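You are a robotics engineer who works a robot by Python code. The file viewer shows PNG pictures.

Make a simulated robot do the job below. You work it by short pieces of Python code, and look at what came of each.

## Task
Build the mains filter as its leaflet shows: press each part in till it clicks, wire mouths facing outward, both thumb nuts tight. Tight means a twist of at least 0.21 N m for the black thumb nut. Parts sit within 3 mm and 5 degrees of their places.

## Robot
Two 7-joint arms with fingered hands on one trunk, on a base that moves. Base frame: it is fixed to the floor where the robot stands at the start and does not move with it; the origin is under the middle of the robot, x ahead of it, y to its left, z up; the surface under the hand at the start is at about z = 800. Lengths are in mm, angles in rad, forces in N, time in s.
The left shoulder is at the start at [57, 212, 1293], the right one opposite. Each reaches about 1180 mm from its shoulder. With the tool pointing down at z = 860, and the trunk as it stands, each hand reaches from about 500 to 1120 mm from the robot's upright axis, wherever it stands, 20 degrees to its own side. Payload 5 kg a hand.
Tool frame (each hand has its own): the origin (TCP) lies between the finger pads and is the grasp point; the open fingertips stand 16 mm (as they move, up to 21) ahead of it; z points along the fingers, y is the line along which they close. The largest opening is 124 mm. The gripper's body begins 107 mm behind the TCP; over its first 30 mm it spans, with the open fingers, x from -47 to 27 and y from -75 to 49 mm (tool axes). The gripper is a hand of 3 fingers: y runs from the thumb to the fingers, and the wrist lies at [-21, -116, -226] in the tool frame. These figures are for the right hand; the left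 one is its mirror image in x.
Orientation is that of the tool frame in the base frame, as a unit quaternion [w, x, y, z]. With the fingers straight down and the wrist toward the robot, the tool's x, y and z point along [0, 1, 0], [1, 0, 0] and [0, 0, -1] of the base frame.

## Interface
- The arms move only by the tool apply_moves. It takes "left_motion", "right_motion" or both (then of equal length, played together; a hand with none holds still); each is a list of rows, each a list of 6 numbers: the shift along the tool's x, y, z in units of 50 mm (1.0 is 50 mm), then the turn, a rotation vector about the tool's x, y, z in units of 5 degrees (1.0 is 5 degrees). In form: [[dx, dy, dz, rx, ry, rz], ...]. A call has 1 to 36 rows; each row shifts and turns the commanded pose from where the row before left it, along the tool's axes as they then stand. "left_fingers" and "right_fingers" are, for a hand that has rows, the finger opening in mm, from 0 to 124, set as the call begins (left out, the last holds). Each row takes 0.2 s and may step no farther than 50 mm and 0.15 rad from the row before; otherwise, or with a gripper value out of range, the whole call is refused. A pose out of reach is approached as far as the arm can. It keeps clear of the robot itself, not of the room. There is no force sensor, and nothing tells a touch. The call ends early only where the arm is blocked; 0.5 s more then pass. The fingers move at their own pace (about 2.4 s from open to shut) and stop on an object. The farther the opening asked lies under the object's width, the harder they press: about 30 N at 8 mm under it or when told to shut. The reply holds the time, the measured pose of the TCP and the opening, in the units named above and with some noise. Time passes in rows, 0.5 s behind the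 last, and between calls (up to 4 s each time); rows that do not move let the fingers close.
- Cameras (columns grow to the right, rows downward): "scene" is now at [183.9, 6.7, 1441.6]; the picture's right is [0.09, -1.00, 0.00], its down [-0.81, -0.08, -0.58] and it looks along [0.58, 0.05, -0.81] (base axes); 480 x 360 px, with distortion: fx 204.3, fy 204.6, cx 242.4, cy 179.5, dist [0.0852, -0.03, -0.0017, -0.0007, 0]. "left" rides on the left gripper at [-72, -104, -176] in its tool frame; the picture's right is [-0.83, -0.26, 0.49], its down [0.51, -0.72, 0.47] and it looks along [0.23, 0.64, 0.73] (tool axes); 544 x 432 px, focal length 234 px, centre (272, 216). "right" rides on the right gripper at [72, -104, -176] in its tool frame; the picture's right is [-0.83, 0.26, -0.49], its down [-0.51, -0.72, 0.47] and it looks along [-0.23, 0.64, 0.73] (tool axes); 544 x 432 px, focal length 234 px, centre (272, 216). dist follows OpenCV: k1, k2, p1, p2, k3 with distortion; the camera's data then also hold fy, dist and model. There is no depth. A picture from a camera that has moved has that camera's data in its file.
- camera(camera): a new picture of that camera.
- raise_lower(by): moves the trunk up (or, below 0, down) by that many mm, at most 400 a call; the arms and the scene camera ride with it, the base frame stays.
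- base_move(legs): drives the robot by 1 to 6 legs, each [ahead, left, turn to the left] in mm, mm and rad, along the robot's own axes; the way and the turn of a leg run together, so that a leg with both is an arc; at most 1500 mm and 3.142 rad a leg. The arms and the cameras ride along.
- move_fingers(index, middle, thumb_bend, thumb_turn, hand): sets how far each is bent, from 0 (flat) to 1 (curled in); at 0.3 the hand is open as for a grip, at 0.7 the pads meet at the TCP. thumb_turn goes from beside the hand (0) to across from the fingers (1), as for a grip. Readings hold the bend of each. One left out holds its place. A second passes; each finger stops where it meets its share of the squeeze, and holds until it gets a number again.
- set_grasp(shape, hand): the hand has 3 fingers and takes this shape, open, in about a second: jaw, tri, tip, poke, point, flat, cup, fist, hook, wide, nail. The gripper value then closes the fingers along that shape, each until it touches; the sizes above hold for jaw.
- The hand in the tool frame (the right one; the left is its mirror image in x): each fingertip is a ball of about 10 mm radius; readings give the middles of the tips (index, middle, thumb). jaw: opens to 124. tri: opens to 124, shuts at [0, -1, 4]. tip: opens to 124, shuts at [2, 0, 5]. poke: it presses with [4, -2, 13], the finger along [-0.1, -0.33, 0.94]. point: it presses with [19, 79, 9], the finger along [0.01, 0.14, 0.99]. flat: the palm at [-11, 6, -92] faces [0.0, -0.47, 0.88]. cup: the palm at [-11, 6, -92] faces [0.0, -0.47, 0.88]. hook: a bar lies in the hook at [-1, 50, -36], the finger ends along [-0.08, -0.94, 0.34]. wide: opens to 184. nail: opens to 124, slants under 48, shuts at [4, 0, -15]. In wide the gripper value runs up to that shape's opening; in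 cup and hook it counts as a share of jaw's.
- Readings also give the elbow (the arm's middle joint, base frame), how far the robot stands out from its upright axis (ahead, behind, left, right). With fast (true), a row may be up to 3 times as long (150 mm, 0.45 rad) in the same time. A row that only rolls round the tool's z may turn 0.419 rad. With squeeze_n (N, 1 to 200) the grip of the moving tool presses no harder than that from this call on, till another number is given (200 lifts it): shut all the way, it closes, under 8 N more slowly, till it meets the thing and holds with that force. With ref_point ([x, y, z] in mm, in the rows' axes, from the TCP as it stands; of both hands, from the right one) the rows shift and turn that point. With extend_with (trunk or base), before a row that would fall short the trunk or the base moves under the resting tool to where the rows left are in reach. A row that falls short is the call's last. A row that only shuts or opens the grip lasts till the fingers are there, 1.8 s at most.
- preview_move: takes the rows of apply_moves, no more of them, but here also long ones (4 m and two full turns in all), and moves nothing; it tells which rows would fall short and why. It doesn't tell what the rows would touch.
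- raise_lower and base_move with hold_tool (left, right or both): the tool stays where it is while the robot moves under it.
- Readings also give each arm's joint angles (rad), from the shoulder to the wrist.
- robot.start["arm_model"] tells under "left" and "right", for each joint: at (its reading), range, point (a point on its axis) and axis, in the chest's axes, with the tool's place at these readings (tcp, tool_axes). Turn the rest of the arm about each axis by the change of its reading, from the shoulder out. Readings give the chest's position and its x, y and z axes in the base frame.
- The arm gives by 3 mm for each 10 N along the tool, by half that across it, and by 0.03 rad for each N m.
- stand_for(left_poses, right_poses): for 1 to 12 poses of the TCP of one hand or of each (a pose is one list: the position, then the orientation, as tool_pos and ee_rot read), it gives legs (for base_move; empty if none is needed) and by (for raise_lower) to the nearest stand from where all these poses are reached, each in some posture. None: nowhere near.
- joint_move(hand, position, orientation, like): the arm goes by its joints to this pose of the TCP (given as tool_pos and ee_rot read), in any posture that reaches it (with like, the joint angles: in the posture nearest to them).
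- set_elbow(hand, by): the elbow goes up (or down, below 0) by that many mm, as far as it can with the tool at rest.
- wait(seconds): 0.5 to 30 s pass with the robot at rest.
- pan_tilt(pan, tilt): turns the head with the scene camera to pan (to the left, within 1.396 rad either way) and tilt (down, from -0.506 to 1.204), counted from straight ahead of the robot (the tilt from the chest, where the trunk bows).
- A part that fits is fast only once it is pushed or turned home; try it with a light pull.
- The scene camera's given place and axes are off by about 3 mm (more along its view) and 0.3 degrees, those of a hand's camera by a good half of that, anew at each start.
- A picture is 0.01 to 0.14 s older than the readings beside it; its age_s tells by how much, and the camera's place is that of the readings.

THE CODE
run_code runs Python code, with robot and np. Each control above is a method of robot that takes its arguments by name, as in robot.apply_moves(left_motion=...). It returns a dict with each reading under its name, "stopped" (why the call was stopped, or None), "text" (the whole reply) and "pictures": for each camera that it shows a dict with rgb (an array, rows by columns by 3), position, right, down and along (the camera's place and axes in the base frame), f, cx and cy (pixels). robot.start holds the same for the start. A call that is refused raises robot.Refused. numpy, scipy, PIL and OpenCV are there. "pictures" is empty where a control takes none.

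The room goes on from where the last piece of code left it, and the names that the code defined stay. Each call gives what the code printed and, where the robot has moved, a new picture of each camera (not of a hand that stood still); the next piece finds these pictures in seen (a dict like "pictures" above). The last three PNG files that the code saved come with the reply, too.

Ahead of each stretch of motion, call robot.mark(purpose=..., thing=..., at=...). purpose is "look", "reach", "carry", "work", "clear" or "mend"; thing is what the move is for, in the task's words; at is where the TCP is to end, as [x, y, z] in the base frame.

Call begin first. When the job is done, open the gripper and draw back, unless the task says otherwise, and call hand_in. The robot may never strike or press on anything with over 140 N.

Request:
begin()

```text
The code runs in /workdir/runs/start0.
clock: 0.0
left_tool_pos: [815.8, 165.8, 1043.6]
left_ee_rot: [-0.001, 0.706, 0.708, 0.0]
left_finger_gap: 123.5
left_shape: jaw
left_bend: [0.3, 0.3, 0.3, 0.97]
left_fingertips: [[-8.9, 70.6, 4.1], [16.1, 71.5, 5.0], [0.1, -72.0, 1.9]]
left_joint angles: [1.159, 0.335, -0.38, 1.756, 0.365, -1.74, 0.424]
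left_elbow: [398.6, 357.2, 990.7]
right_tool_pos: [597.8, -351.7, 1092.4]
right_ee_rot: [0.0, 0.707, 0.707, 0.001]
right_finger_gap: 123.6
right_shape: jaw
right_bend: [0.3, 0.3, 0.3, 0.97]
right_fingertips: [[9.4, 70.8, 4.4], [-15.2, 72.2, 5.0], [0.0, -71.7, 2.7]]
right_joint angles: [0.058, 2.117, 0.133, 2.269, 1.15, -0.698, 1.216]
right_elbow: [171.3, -617.6, 1520.9]
trunk travel left (down, up): [-482.0, 81.0]
robot x, y, heading: [-0.8, -0.4, 0.007]
stands out: [911.0, 260.0, 442.0, 715.0]
chest position: [39.7, -0.5, 1300.4]
chest axes: [[0.9269, 0.0, -0.3753], [0.0, 1.0, 0.0], [0.3753, 0.0, 0.9269]]
head pan, tilt: [0.093, 0.949]
at 0 s; pictures: scene, right, left
```

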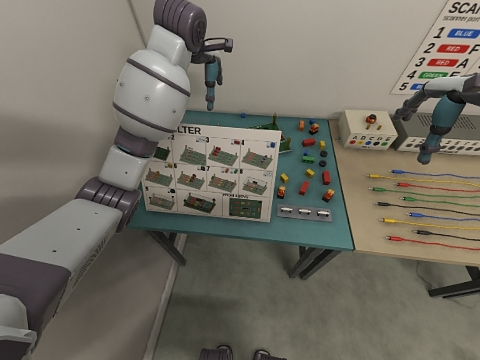

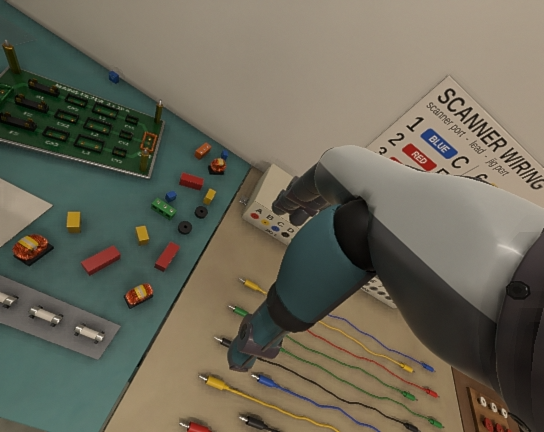

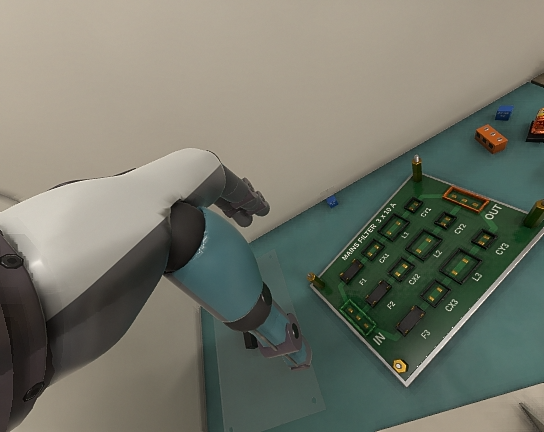

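```python
import numpy as np, cv2
from PIL import Image
S=robot.start
print(S.keys())
for k,p in S['pictures'].items():
    print(k,{a:(b if a!='rgb' else b.shape) for a,b in p.items()})
def crop(p,x0,y0,x1,y1,s,name):
    im=p['rgb'] if isinstance(p,dict) else p
    c=im[y0:y1,x0:x1]
    c=cv2.resize(c,None,fx=s,fy=s,interpolation=cv2.INTER_CUBIC)
    Image.fromarray(c).save(name)
crop(S['pictures']['scene'],130,100,360,240,6,'a.png')
crop(S['pictures']['right'],0,30,272,380,4,'b.png')
crop(S['pictures']['left'],200,80,544,432,4,'c.png')
print(S['arm_model'])
```

```text
dict_keys(['stopped', 'text', 'clock', 'left_tool_pos', 'left_ee_rot', 'left_finger_gap', 'left_shape', 'left_bend', 'left_fingertips', 'left_joint angles', 'left_elbow', 'right_tool_pos', 'right_ee_rot', 'right_finger_gap', 'right_shape', 'right_bend', 'right_fingertips', 'right_joint angles', 'right_elbow', 'trunk travel left (down, up)', 'robot x, y, heading', 'stands out', 'chest position', 'chest axes', 'head pan, tilt', 'pictures', 'arm_model'])
scene {'position': array([ 183.9,    6.7, 1441.6]), 'right': array([ 0.093 , -0.9957,  0.    ]), 'down': array([-0.8093, -0.0756, -0.5824]), 'along': array([ 0.5799,  0.0542, -0.8129]), 'f': 204.3, 'cx': 242.4, 'cy': 179.5, 'fy': 204.6, 'dist': array([ 0.0852, -0.03  , -0.0017, -0.0007,  0.    ]), 'model': 'radial', 'age_s': 0.029, 'rgb': (360, 480, 3)}
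right {'position': array([ 493.9, -279.9, 1269.1]), 'right': array([ 0.2622, -0.8297,  0.4927]), 'down': array([-0.7215, -0.5077, -0.4709]), 'along': array([ 0.6409, -0.232 , -0.7318]), 'f': 234.3, 'cx': 272.0, 'cy': 216.0, 'age_s': 0.024, 'rgb': (432, 544, 3)}
left {'position': array([ 713.2,   93.2, 1218.4]), 'right': array([-0.261 , -0.8303, -0.4925]), 'down': array([-0.7211,  0.5069, -0.4724]), 'along': array([ 0.6418,  0.2318, -0.7311]), 'f': 234.3, 'cx': 272.0, 'cy': 216.0, 'age_s': 0.038, 'rgb': (432, 544, 3)}
{'left': {'at': [1.1582, 0.3358, -0.38013, 1.75545, 0.3639, -1.74079, 0.42359], 'range': [[-1.15192, 2.96706], [-0.40143, 2.56563], [-2.56563, 2.56563], [0.03491, 2.51327], [-2.86234, 2.86234], [-2.00713, 2.00713], [-3.00197, 3.00197]], 'point': [[20.0, 127.9, 0.0], [20.0, 211.7, 0.0], [144.1, 259.0, -54.3], [451.1, 356.8, -152.4], [529.7, 308.9, -39.3], [625.0, 187.3, 218.2], [672.2, 187.3, 189.9]], 'axis': [[0.0, -1.0, 0.0], [0.4011, 0.0, 0.9161], [-0.8649, -0.3295, 0.3787], [0.1315, -0.8767, -0.4626], [-0.3174, 0.4049, -0.8575], [-0.2114, -0.9117, -0.3522], [-0.8574, 0.0, 0.5146]], 'slides': [False, False, False, False, False, False, False], 'tcp': [816.9, 165.9, 52.6], 'tool_axes': [[-0.0001, 1.0, -0.0002], [0.927, 0.0002, 0.375], [0.375, -0.0002, -0.927]]}, 'right': {'at': [0.05777, 2.11674, 0.13299, 2.26945, 1.1507, -0.69761, 1.21632], 'range': [[-1.15192, 2.96706], [-0.40143, 2.56563], [-2.56563, 2.56563], [0.03491, 2.51327], [-2.86234, 2.86234], [-2.00713, 2.00713], [-3.00197, 3.00197]], 'point': [[20.0, -128.0, 0.0], [20.0, -211.7, 0.0], [15.7, -334.4, 74.4], [40.9, -618.1, 254.1], [171.9, -554.9, 243.6], [403.7, -374.0, 182.7], [450.9, -374.0, 154.4]], 'axis': [[0.0, -1.0, 0.0], [-0.9983, 0.0, -0.0578], [-0.03, -0.8546, 0.5184], [-0.1814, 0.5147, 0.838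], [0.772, 0.6024, -0.2029], [0.4822, -0.3472, 0.8043], [0.8577, -0.0001, -0.5142]], 'slides': [False, False, False, False, False, False, False], 'tcp': [595.7, -352.7, 17.2], 'tool_axes': [[0.0001, 1.0, 0.0], [0.9268, -0.0001, 0.3755], [0.3755, 0.0, -0.9268]]}}
at 0 s; pictures: a.png, b.png, c.png
```

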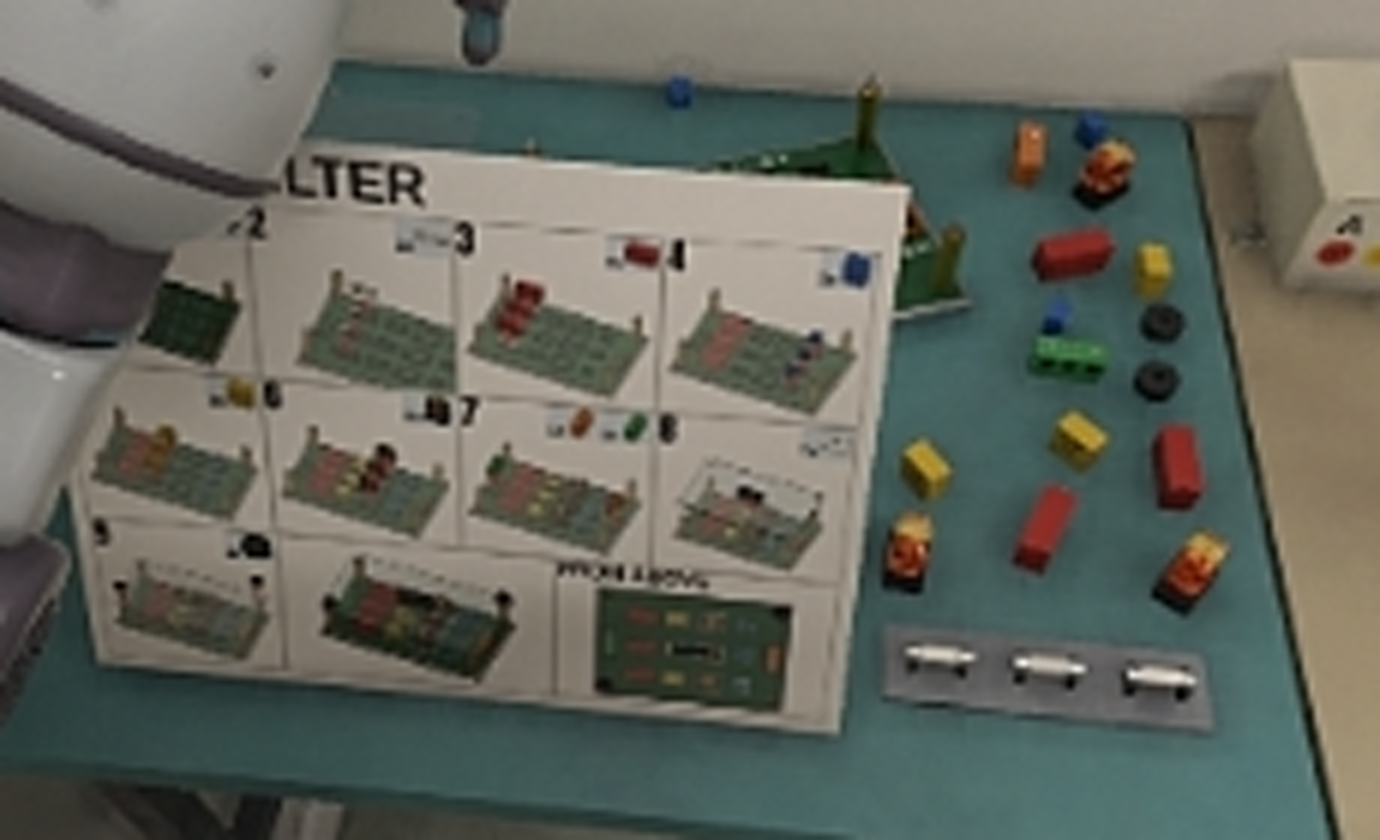

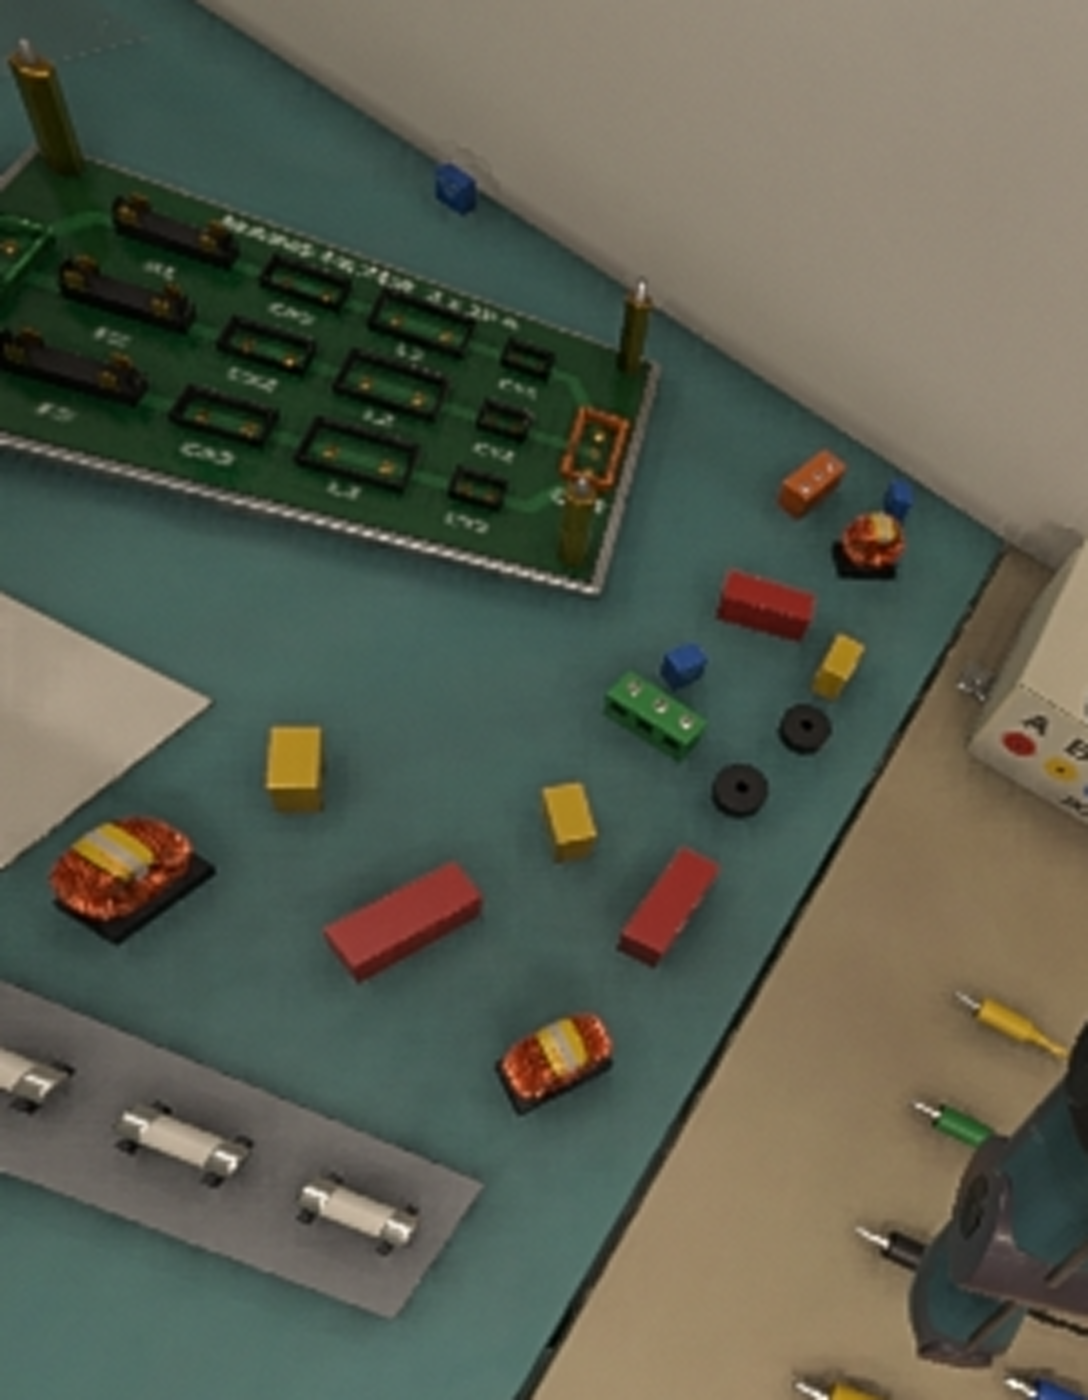

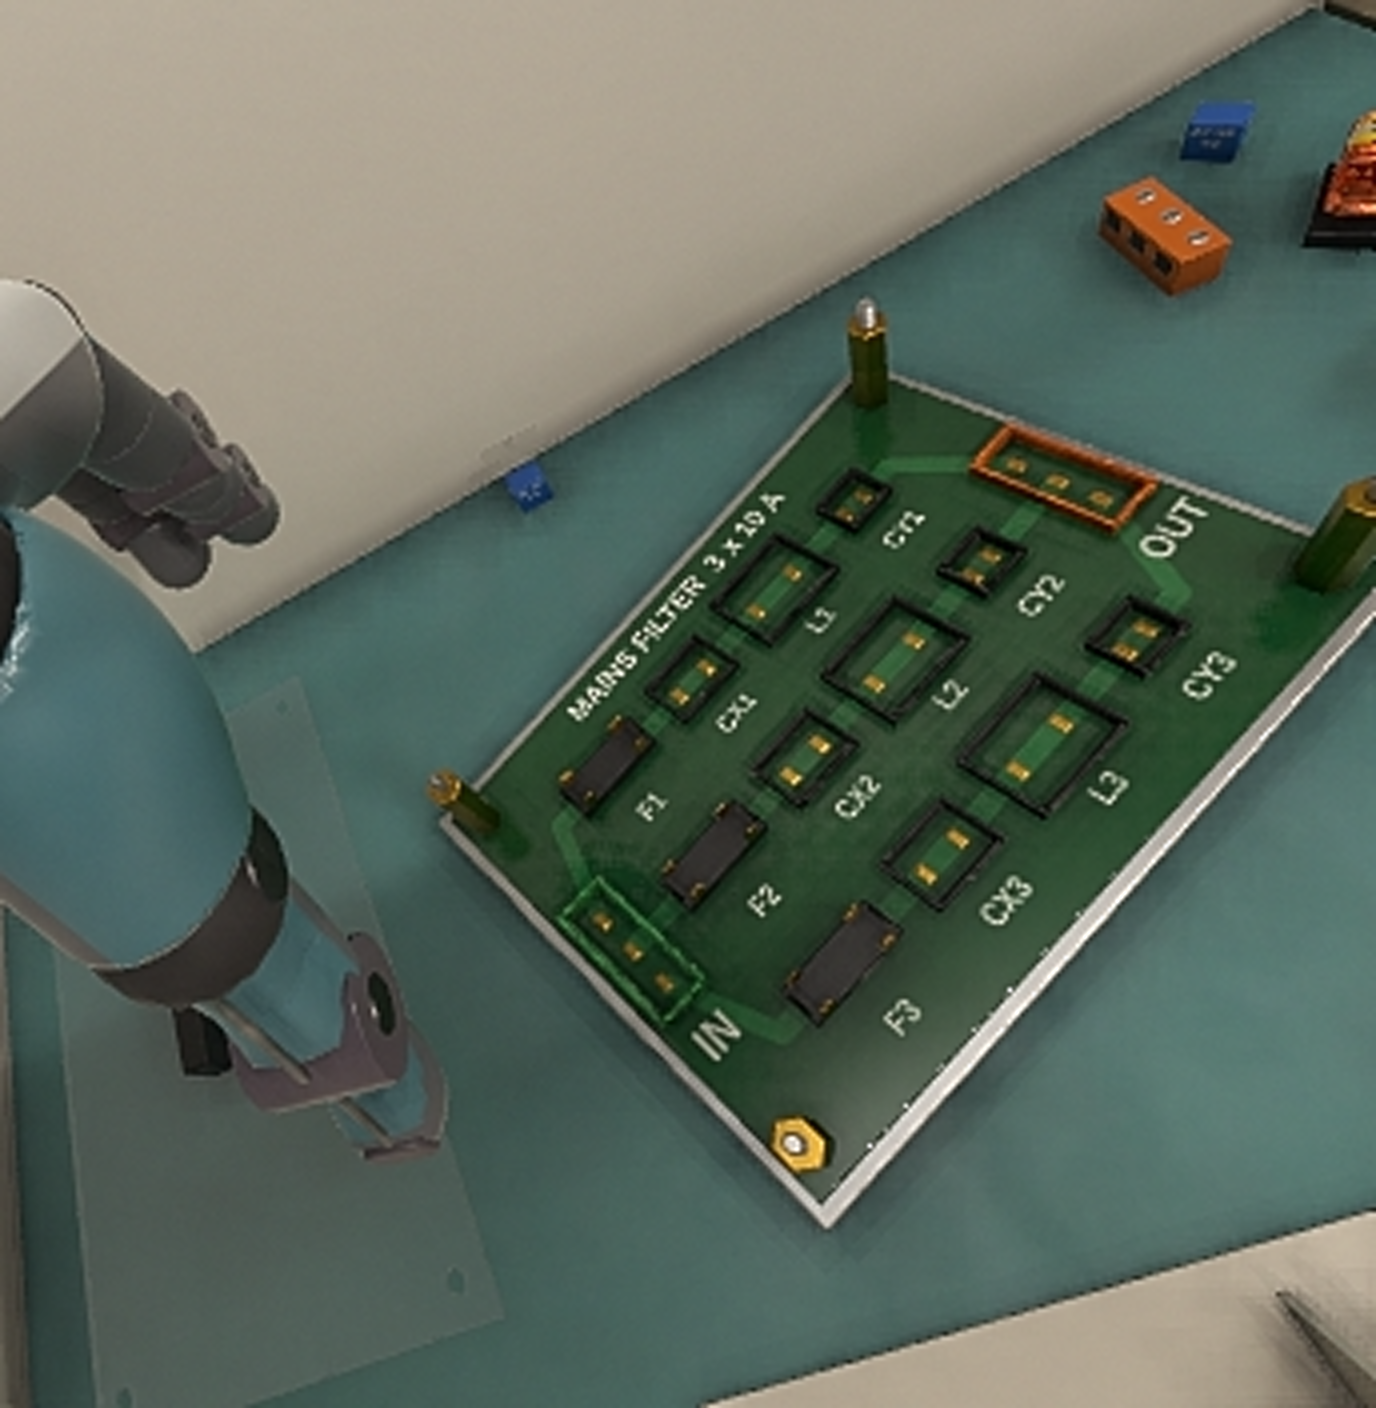

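```python
from scipy.spatial.transform import Rotation as Rot
def snap(cam,n=1):
    ps=[robot.camera(camera=cam)['pictures'][cam] for i in range(n)]
    p=dict(ps[-1]); 
    p['rgb']=np.mean([q['rgb'].astype(float) for q in ps],0).round().astype(np.uint8)
    for k in ['position','right','down','along']:
        p[k]=np.mean([q[k] for q in ps],0)
    p['cam']=cam
    return p
def camR(p):
    R=np.array([p['right'],p['down'],p['along']],float)
    u,s,vt=np.linalg.svd(R); return u@vt
def proj(p,X):
    X=np.atleast_2d(np.array(X,float))
    c=(X-p['position'])@camR(p).T
    x=c[:,0]/c[:,2]; y=c[:,1]/c[:,2]
    if 'dist' in p:
        k1,k2,p1,p2,k3=p['dist']; r2=x*x+y*y; d=1+k1*r2+k2*r2*r2+k3*r2**3
        x,y=x*d+2*p1*x*y+p2*(r2+2*x*x), y*d+p1*(r2+2*y*y)+2*p2*x*y
    return np.stack([p['f']*x+p['cx'],p.get('fy',p['f'])*y+p['cy']],1)
def ray(p,u,v):
    x=(u-p['cx'])/p['f']; y=(v-p['cy'])/p.get('fy',p['f'])
    if 'dist' in p:
        K=np.eye(3); x,y=cv2.undistortPoints(np.array([[[x,y]]],float),K,np.array(p['dist'],float))[0,0]
    d=camR(p).T@np.array([x,y,1.]); return d/np.linalg.norm(d)
def onz(p,u,v,z):
    d=ray(p,u,v); return p['position']+d*(z-p['position'][2])/d[2]
def tri(obs):
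    A=np.zeros((3,3));b=np.zeros(3)
    for p,u,v in obs:
        d=ray(p,u,v);M=np.eye(3)-np.outer(d,d);A+=M;b+=M@p['position']
    X=np.linalg.solve(A,b)
    return X,[ (proj(p,X)[0]-[u,v]).round(1) for p,u,v in obs]
r=robot.camera(camera='scene'); print(r['clock'] if 'clock' in r else r.keys(), r['text'])
s0=snap('scene',8); r0=snap('right',6); l0=snap('left',6)
crop(s0,135,115,290,230,9,'a.png')
print(s0['position'],r0['position'],l0['position'])
```

```text
dict_keys(['stopped', 'text', 'taken', 'pictures']) taken
[ 183.9    6.7 1441.6] [ 493.9 -279.9 1269.1] [ 713.2   93.2 1218.4]
at 0 s; pictures: a.png
```

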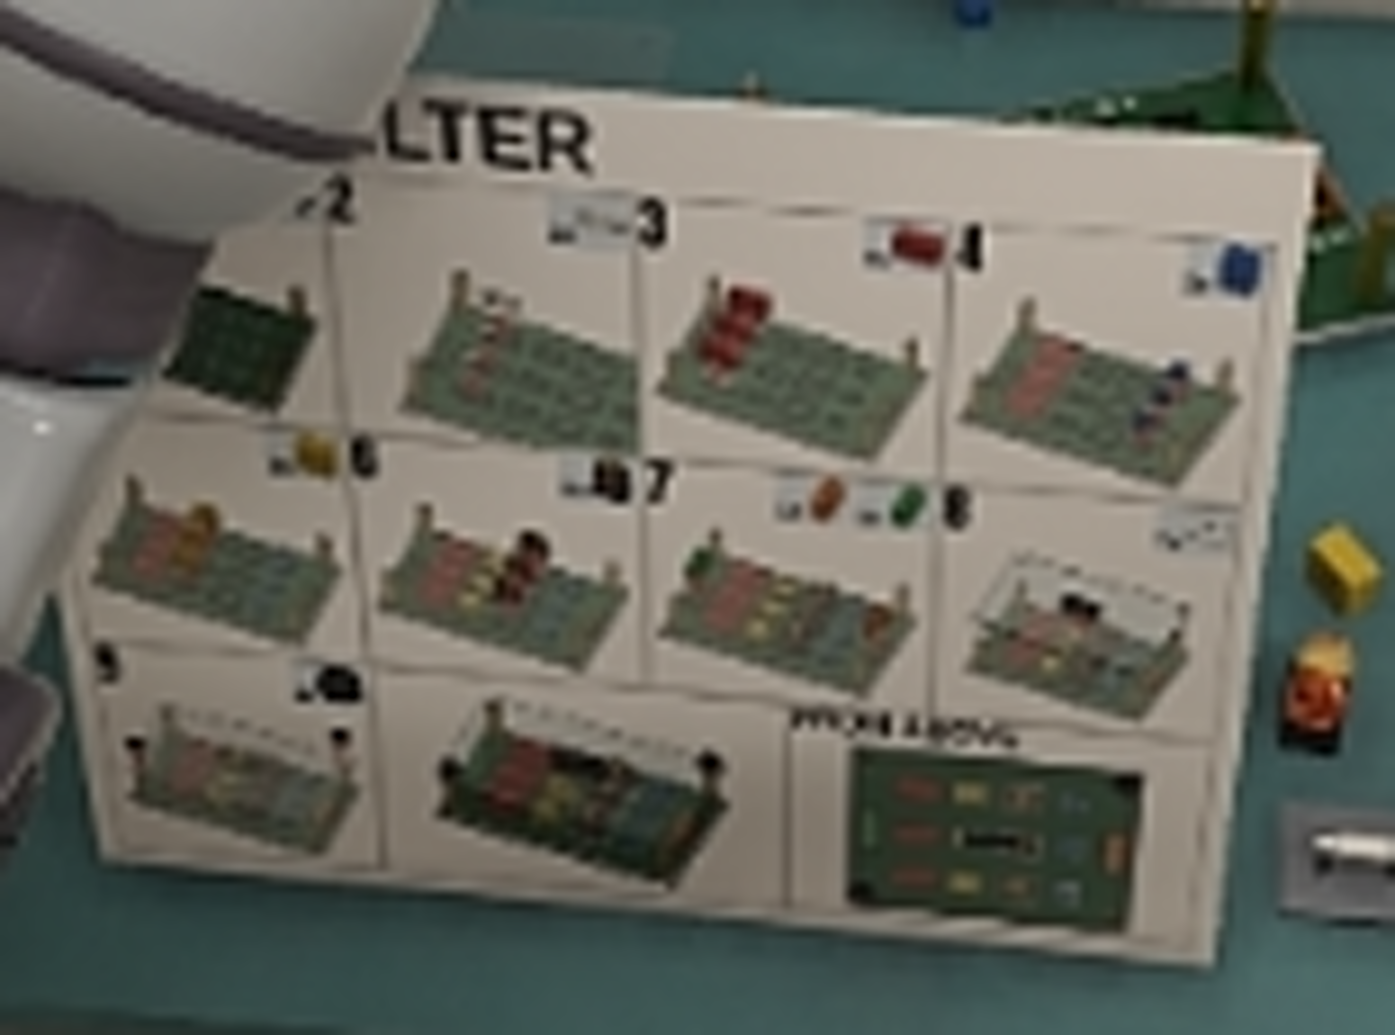

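```python
def A(x,y): return (130+(x+.5)/6-.5,100+(y+.5)/6-.5)
def B(x,y): return ((x+.5)/4-.5,30+(y+.5)/4-.5)
def C(x,y): return (200+(x+.5)/4-.5,80+(y+.5)/4-.5)
np.set_printoptions(precision=1,suppress=True,linewidth=160)
print('post far right top',tri([(s0,*A(871,80)),(r0,*B(642,283)),(l0,*C(866,302))]))
print('post far left top',tri([(r0,*B(25,45)),(l0,*C(440,780))]))
print('post near right top',tri([(s0,*A(952,228)),(r0,*B(583,478)),(l0,*C(1372,490))]))
print('blue far',tri([(s0,*A(679,92)),(r0,*B(455,188)),(l0,*C(528,486))]))
print('blue 2',tri([(s0,*A(1091,128)),(r0,*B(898,498)),(l0,*C(1216,130))]))
print('orange',tri([(s0,*A(1028,152)),(r0,*B(811,484)),(l0,*C(1165,236))]))
print('nut1',tri([(s0,*A(1162,320)),(r0,*B(806,725))]))
print('nut2',tri([(s0,*A(1157,378)),(r0,*B(741,787))]))
print('fuse R',tri([(s0,*A(1160,678)),(r0,*B(358,1210))]))
print('fuse M',tri([(s0,*A(1048,665)),(r0,*B(184,1141))]))
print('rack corner',tri([(s0,*A(1216,731)),(r0,*B(395,1317))]),tri([(s0,*A(1203,653)),(r0,*B(483,1185))]))
print('leaflet top right',tri([(s0,*A(908,186)),(r0,*B(213,703))]))
print('leaflet bottom', onz(s0,*A(838,735),800), onz(s0,*A(98,662),800))
print('table corners',onz(s0,354,250,800),onz(s0,*A(1187,115),800),onz(s0,*A(335,62),800),onz(s0,128,226,800))
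for nm,q in [('board FL',(440,822)),('board NL',(826,1226)),('board FR',(868,362))]: print(nm,onz(l0,*C(*q),806))
print('board NR',onz(r0,*B(598,592),806))
for q in [(300,678),(503,1316),(455,1280),(125,1398),(282,706)]: print('cover',onz(l0,*C(*q),803))
```

```text
post far right top (array([960.4, -60.7, 876.4]), [array([-0.6, -0.6]), array([1.2, 0.6]), array([1.4, 1.4])])
post far left top (array([866.5, 177.4, 874.7]), [array([ 1.4, -0.2]), array([0. , 1.3])])
post near right top (array([ 817.5, -115.7,  869.6]), [array([-0.8, -0.7]), array([0.6, 1.6]), array([ 1.8, -0.1])])
blue far (array([1014.4,   85.8,  813.5]), [array([-0.7, -0.2]), array([ 1.1, -0.2]), array([1.4, 0.6])])
blue 2 (array([ 995.5, -236.3,  813.1]), [array([-1. ,  0.1]), array([0.9, 0.4]), array([ 1.8, -0.8])])
orange (array([ 960.9, -186.6,  814.5]), [array([-0.9,  0.2]), array([0.9, 0. ]), array([ 1.7, -0.6])])
nut1 (array([ 788.1, -265.1,  823.4]), [array([-0.1, -0.3]), array([-0. ,  0.6])])
nut2 (array([ 735.7, -255. ,  824. ]), [array([-0.2, -0.3]), array([0. , 0.7])])
fuse R (array([ 518.1, -227.5,  823.2]), [array([-0.6, -0.6]), array([0.3, 1.8])])
fuse M (array([ 519.1, -168.3,  823.4]), [array([-0.3, -0.4]), array([0.1, 1.1])])
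rack corner (array([ 494.6, -257.2,  811.7]), [array([-0.6, -0.5]), array([0.3, 1.6])]) (array([ 540.2, -257.1,  814.5]), [array([-0.4, -0.4]), array([0.2, 1.1])])
leaflet top right (array([ 632.1,  -99.8, 1003.3]), [array([11.3, 15.3]), array([-18. , -53.4])])
leaflet bottom [475.4 -56.4 800. ] [482.8 367.2 800. ]
table corners [ 411.2 -312.   800. ] [1034.4 -322.5  800. ] [1040.1  372.6  800. ] [421.8 402.  800. ]
board FL [881.4 200.9 806. ]
board NL [703.7 131.1 806. ]
board FR [985.3 -73.  806. ]
board NR [ 809.1 -134.7  806. ]
cover [990.8 245.3 803. ]
cover [709.7 248.1 803. ]
cover [723.9 261.9 803. ]
cover [725.5 417.5 803. ]
cover [980.7 260.4 803. ]
at 0 s; pictures: none, as the robot has not moved
```

```python
from scipy.optimize import least_squares
def L(x,y): return (135+(x+.5)/9-.5,115+(y+.5)/9-.5)
BR=L(1213,968);BL=L(100,860);TR=L(1320,146);TE=L(420,76);LE=L(52,590)
def res(q):
    x,y,yaw,tilt,W,H,a,b=q
    o=np.array([x,y,806.]); e=np.array([-np.sin(yaw),np.cos(yaw),0]); n=np.array([np.cos(yaw),np.sin(yaw),0])
    up=n*np.cos(tilt)+np.array([0,0,1])*np.sin(tilt)
    P=[o,o+W*e,o+H*up,o+H*up+a*e,o+W*e+b*up]
    return (proj(s0,P)-np.array([BR,BL,TR,TE,LE])).ravel()
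f=least_squares(res,[475,-56,0,1.1,420,297,300,100]); print(f.x.round(3).tolist(),f.fun)
x,y,yaw,tilt,W,H,a,b=f.x; print('top',x+H*np.cos(tilt),806+H*np.sin(tilt),np.degrees(tilt),np.degrees(yaw))
print('wall floor',onz(s0,144,358,0),onz(s0,160,310,0),onz(s0,178,255,0))
crop(s0,0,0,480,360,3,'a.png'); crop(l0,0,0,544,432,2.5,'b.png'); crop(r0,0,0,544,432,2.5,'c.png')
```

```text
[472.734, -55.531, -0.015, 1.056, 420.149, 300.696, 274.929, 112.873] [-0.2 -0.  -0.1  0.   0.1 -0.1 -0.   0.1  0.1 -0. ]
top 620.6792814460605 1067.7831646766078 60.527327517314866 -0.8592480573096346
wall floor [ 32.6 503.6   0. ] [238.5 492.6  -0. ] [545.7 478.3   0. ]
at 0 s; pictures: a.png, b.png, c.png
```

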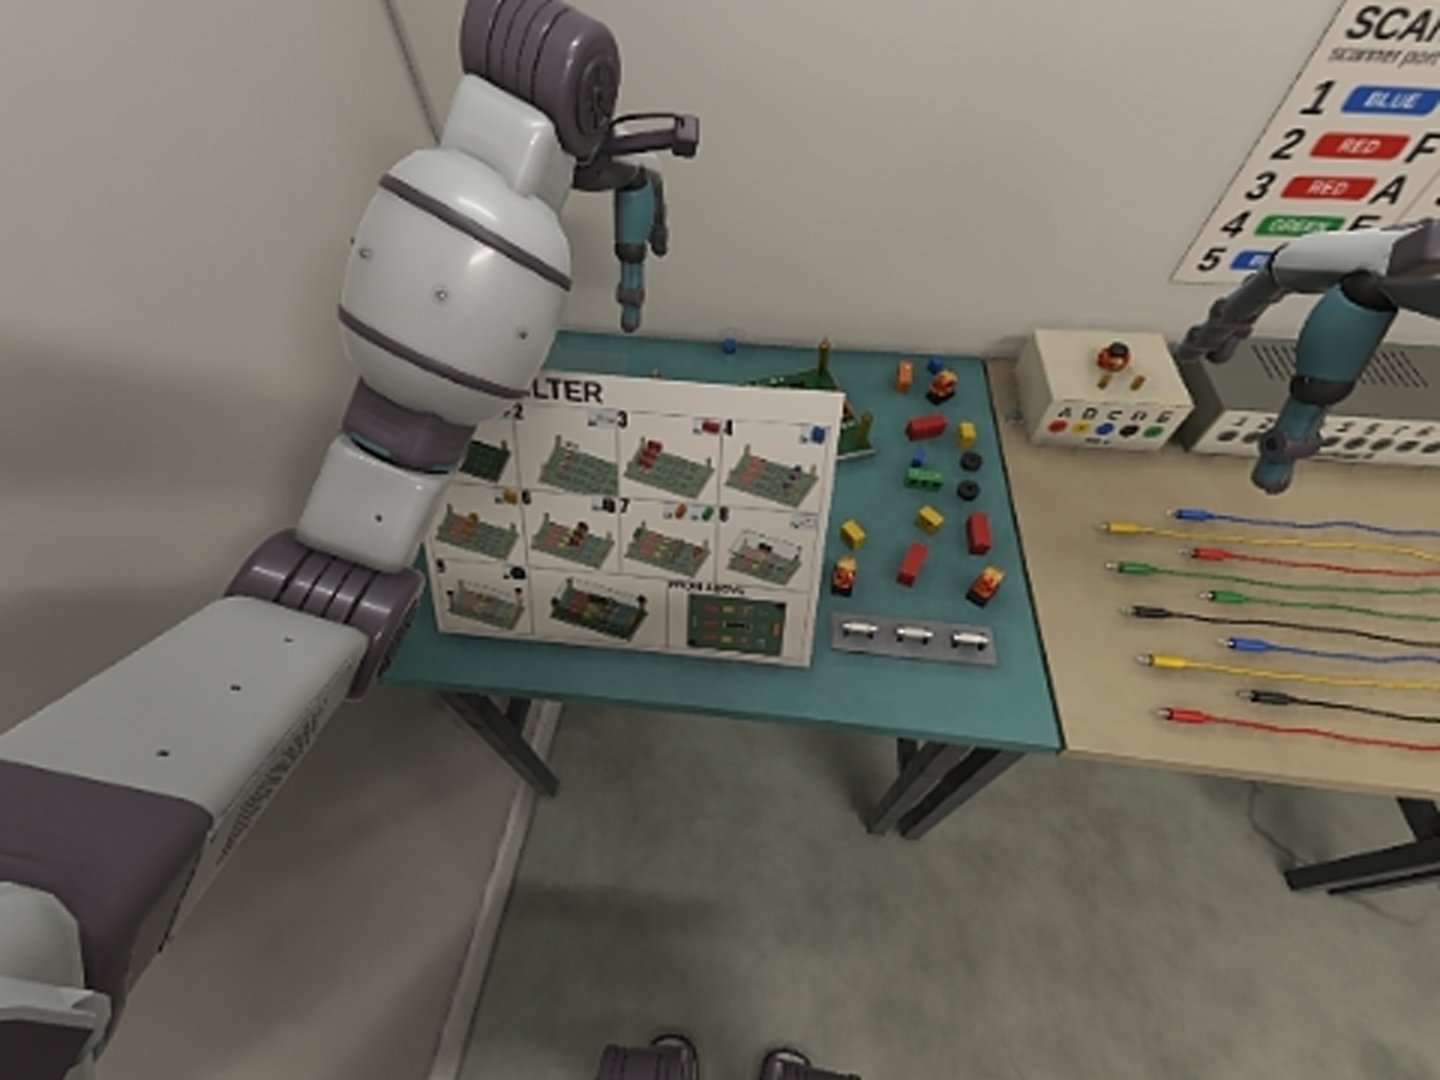

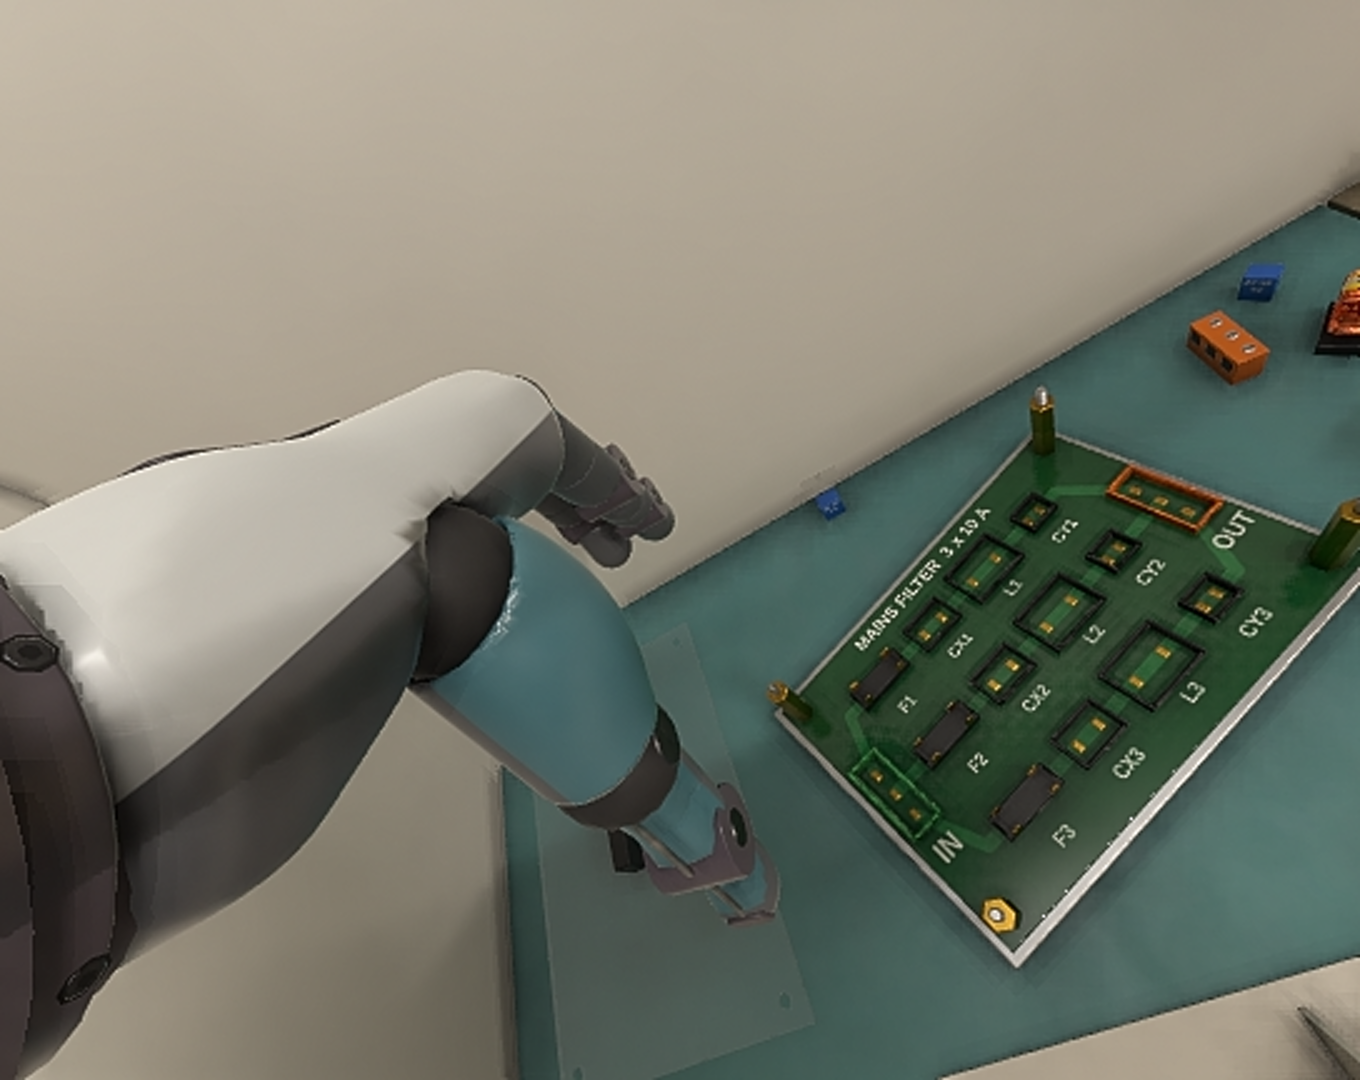

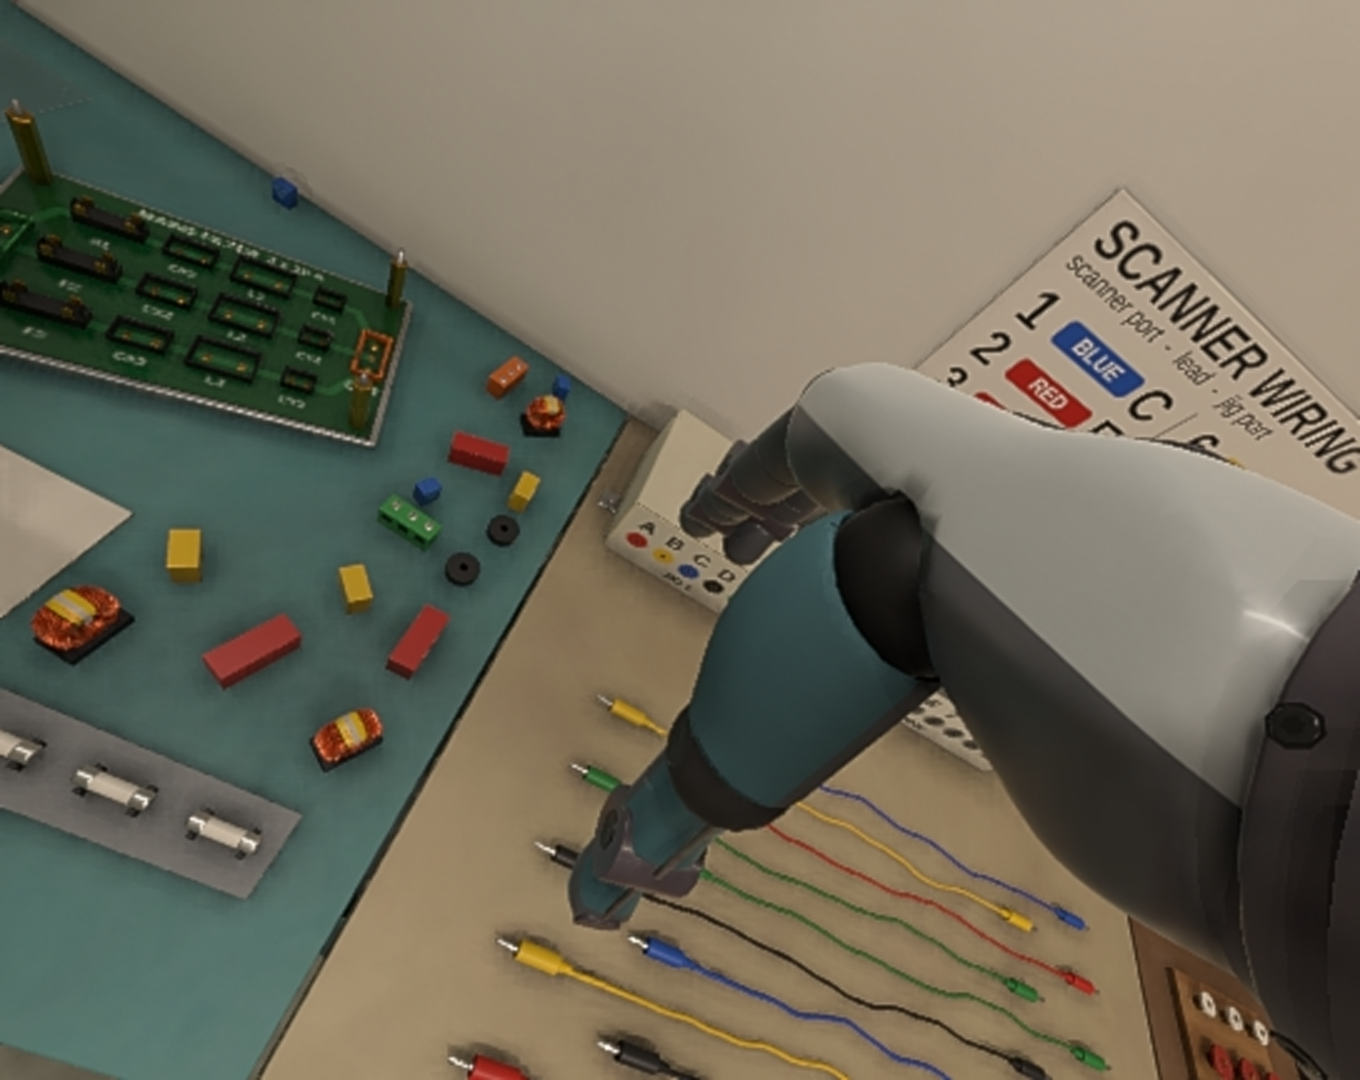

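```python
# pixel index convention: hand cameras have centre at index 271.5,215.5
def fixp(p):
    p=dict(p)
    if 'dist' not in p and p['cx']==272.0: p['cx']=271.5; p['cy']=215.5
    return p
r0=fixp(r0); l0=fixp(l0)
def ortho(p,o,ang,z,ur,vr,s,name=None,grid=10):
    # top view: picture right = direction ang, picture up = ang+90deg
    e=np.array([np.cos(ang),np.sin(ang)]); n=np.array([-e[1],e[0]])
    U,V=np.meshgrid(np.arange(ur[0],ur[1],1/s),np.arange(vr[1],vr[0],-1/s))
    X=np.stack([o[0]+U*e[0]+V*n[0],o[1]+U*e[1]+V*n[1],np.full_like(U,z)],-1).reshape(-1,3)
    m=proj(p,X).reshape(U.shape+(2,)).astype(np.float32)
    im=cv2.remap(p['rgb'],m[...,0],m[...,1],cv2.INTER_CUBIC)
    if grid:
        ov=im.copy()
        for u in range(int(np.ceil(ur[0]/grid))*grid,int(ur[1]),grid):
            x=int(round((u-ur[0])*s)); cv2.line(ov,(x,0),(x,im.shape[0]),(255,255,255),1)
        for v in range(int(np.ceil(vr[0]/grid))*grid,int(vr[1]),grid):
            y=int(round((vr[1]-v)*s)); cv2.line(ov,(0,y),(im.shape[1],y),(255,255,255),1)
        im=cv2.addWeighted(im,0.82,ov,0.18,0)
        for u in range(int(np.ceil(ur[0]/grid))*grid,int(ur[1]),grid):
            cv2.putText(im,str(u),(int((u-ur[0])*s)-12,12),0,0.4,(255,255,0),1)
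        for v in range(int(np.ceil(vr[0]/grid))*grid,int(vr[1]),grid):
            cv2.putText(im,str(v),(0,int((vr[1]-v)*s)+4),0,0.4,(255,255,0),1)
    if name: Image.fromarray(im).save(name)
    return im
def gain(p,g):
    q=dict(p); q['rgb']=(255*(p['rgb']/255.)**g).astype(np.uint8); return q
ortho(gain(l0,.7),(845,31),np.radians(-69.2),813,(-160,160),(-110,110),4.5,'a.png',20)
ortho(gain(r0,.7),(845,31),np.radians(-69.2),813,(-160,160),(-110,110),4.5,'b.png',20);
```

```text
at 0 s; pictures: a.png, b.png
```

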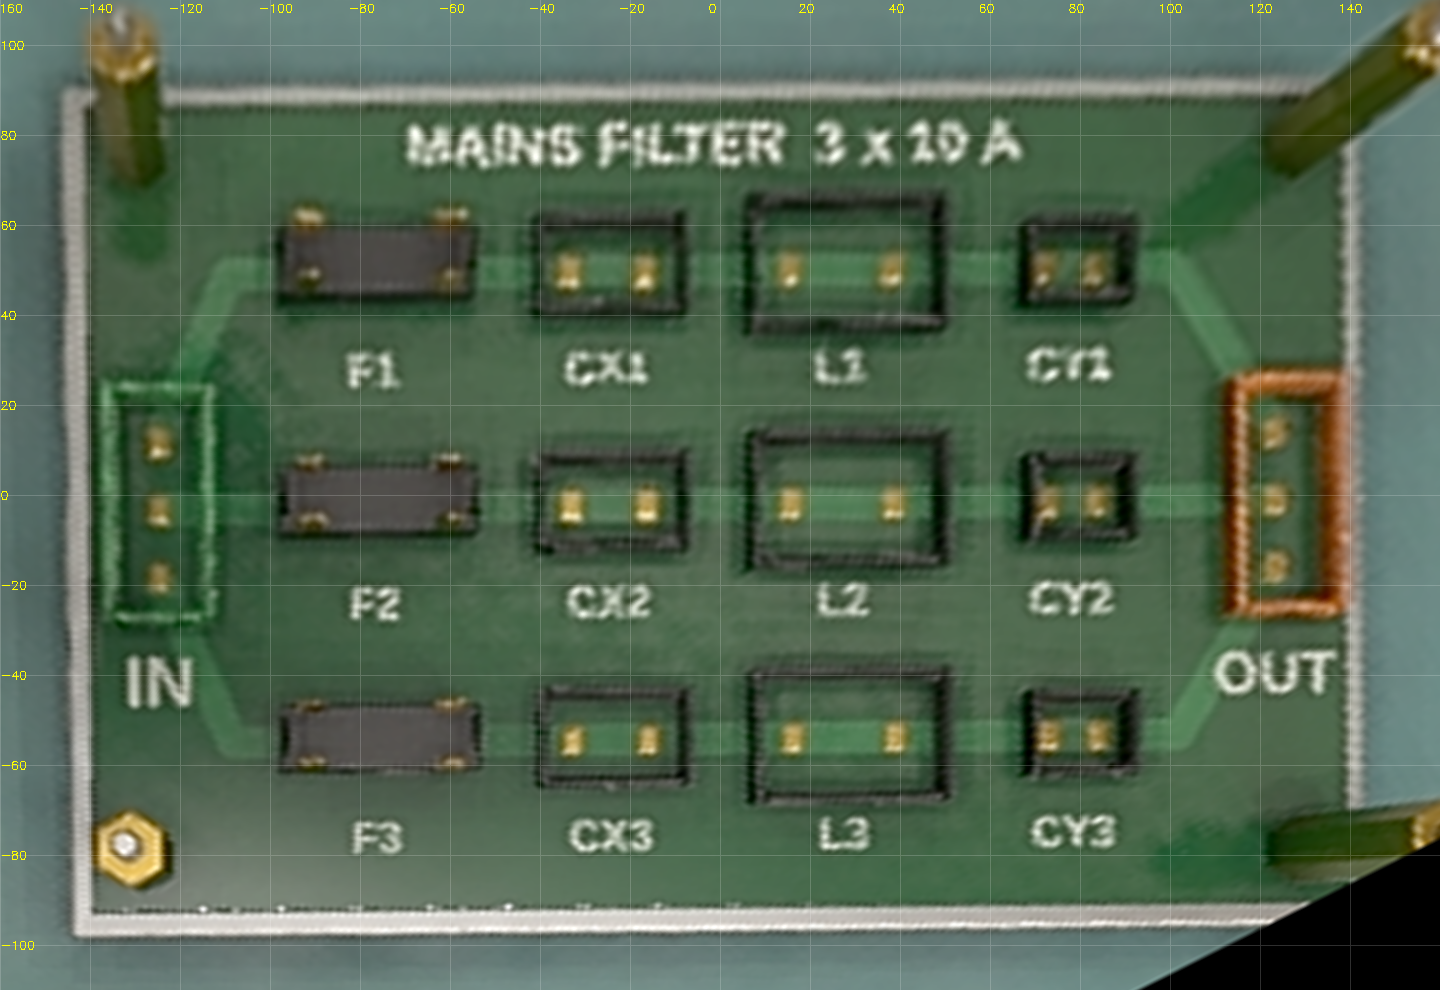

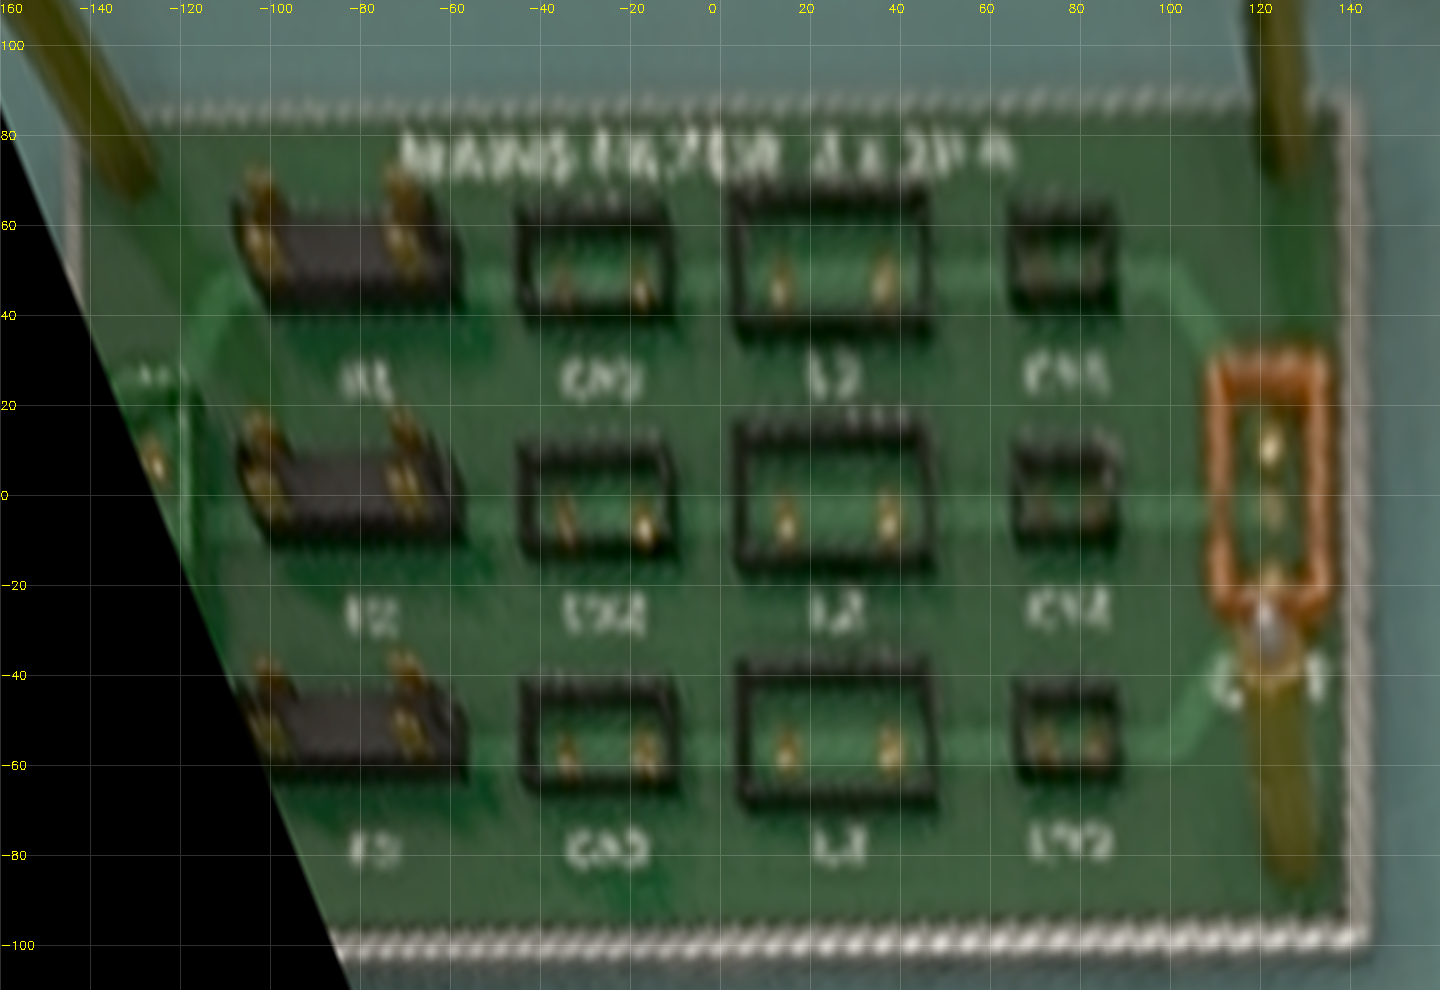

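```python
def q2R(q): return Rot.from_quat([q[1],q[2],q[3],q[0]]).as_matrix()
def R2q(R):
    q=Rot.from_matrix(R).as_quat(); return [q[3],q[0],q[1],q[2]]
def Rz(a): return Rot.from_euler('z',a,degrees=True).as_matrix()
R0=np.array([[0,1,0],[1,0,0],[0,0,-1.]]).T
def ori(yaw,ty=0,tx=0):
    # yaw: heading of tool y; ty>0 leans the wrist to the right (tool -x); tx>0 leans the wrist over the fingers
    return Rz(yaw)@R0@Rot.from_euler('y',ty,degrees=True).as_matrix()@Rot.from_euler('x',tx,degrees=True).as_matrix()
print(ori(0,20,0)@[-21,-116,-226],ori(0,0,20)@[-21,-116,-226])
AM=S['arm_model']
def fk(hand,q,chest):
    m=AM[hand]; R=np.eye(3); t=np.zeros(3); pts=[]
    for i in range(7):
        p=np.array(m['point'][i]); a=np.array(m['axis'][i]); a=a/np.linalg.norm(a)
        pts.append(R@p+t)
        Ri=Rot.from_rotvec(a*(q[i]-m['at'][i])).as_matrix()
        t=R@(p-Ri@p)+t; R=R@Ri
    cp,cR=chest
    tcp=cp+cR@(R@np.array(m['tcp'])+t); Rt=cR@R@np.array(m['tool_axes']).T
    return tcp,Rt,np.array([cp+cR@p for p in pts])
def chest_of(r): return np.array(r['chest position']),np.array(r['chest axes']).T
ch=chest_of(S)
for h in ['left','right']:
    t,R,P=fk(h,S[h+'_joint angles'],ch); print(t,S[h+'_tool_pos'],P[3],S[h+'_elbow'],P[5],R.round(3).tolist())
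CMD={h:(np.array(S[h+'_tool_pos']),R0.copy()) for h in ['left','right']}
def rows_from(start,poses):
    p,R=start; out=[]
    for p2,R2 in poses:
        d=R.T@(np.array(p2)-p)/50; w=np.degrees(Rot.from_matrix(R.T@R2).as_rotvec())/5
        out.append([float(a) for a in list(d)+list(w)]); p,R=np.array(p2,float),R2
    return out
r=robot.preview_move(left_motion=rows_from(CMD['left'],[((816,166,1120),R0),((800,300,1200),R0)])); print(r)
r=robot.preview_move(right_motion=rows_from(CMD['right'],[((519,-227,950),R0),((519,-227,830),R0),((519,-110,830),R0),((519,-200,950),R0),((750,-150,950),ori(21,20)),((767,82,900),ori(21,20)),((767,82,830),ori(21,20))])); print(r)
```

```text
[-116.   -97.   205.2] [-31.7 -21.  252. ]
[ 816.8  164.4 1043.5] [815.8, 165.8, 1043.6] [401.  355.9 990. ] [398.6, 357.2, 990.7] [ 700.7  186.4 1268.8] [[0.001, 1.0, 0.001], [1.0, -0.001, -0.002], [-0.002, 0.001, -1.0]]
[ 598.6 -353.6 1093. ] [597.8, -351.7, 1092.4] [ 173.  -618.5 1520.7] [171.3, -617.6, 1520.9] [ 482.6 -374.6 1318.4] [[0.0, 1.0, 0.001], [1.0, -0.0, -0.001], [-0.001, 0.001, -1.0]]
{'stopped': None, 'text': 'every row is in reach\nleft fingertips at the last pose, as now bent (base frame): [[871.0, 291.0, 1195.0], [871.0, 316.0, 1194.0], [728.0, 300.0, 1197.0]]', 'every row is in reach': '', 'left fingertips at the last pose, as now bent (base frame)': [[871.0, 291.0, 1195.0], [871.0, 316.0, 1194.0], [728.0, 300.0, 1197.0]], 'pictures': {}}
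{'stopped': None, 'text': 'right hand would fall short: row 6, 7 (row 6: joint 1, 2 at its end (1 is at the shoulder); short by 47.0 mm and 0.0 rad; another posture of the arm reaches the last pose; with extend_with the robot looks for a place from which the rows are in reach)\nright fingertips at the last pose, as now bent (base frame): [[829.0, 116.0, 829.0], [838.0, 94.0, 820.0], [699.0, 56.0, 828.0]]', 'right hand would fall short': 'row 6, 7 (row 6: joint 1, 2 at its end (1 is at the shoulder); short by 47.0 mm and 0.0 rad; another posture of the arm reaches the last pose; with extend_with the robot looks for a place from which the rows are in reach)', 'right fingertips at the last pose, as now bent (base frame)': [[829.0, 116.0, 829.0], [838.0, 94.0, 820.0], [699.0, 56.0, 828.0]], 'pictures': {}}
at 0 s; pictures: scene
```

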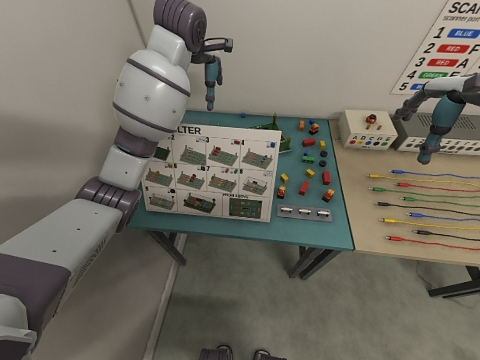

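```python
ortho(gain(r0,.8),(0,0),np.radians(-90),822,(30,330),(470,1050),2.5,'a.png',20)
ortho(gain(s0,.8),(0,0),np.radians(-90),822,(30,330),(470,1050),2.5,'b.png',20)
ortho(gain(l0,.8),(0,0),np.radians(-90),808,(-460,0),(660,1060),3,'c.png',20);
```

```text
at 0 s; pictures: a.png, b.png, c.png
```

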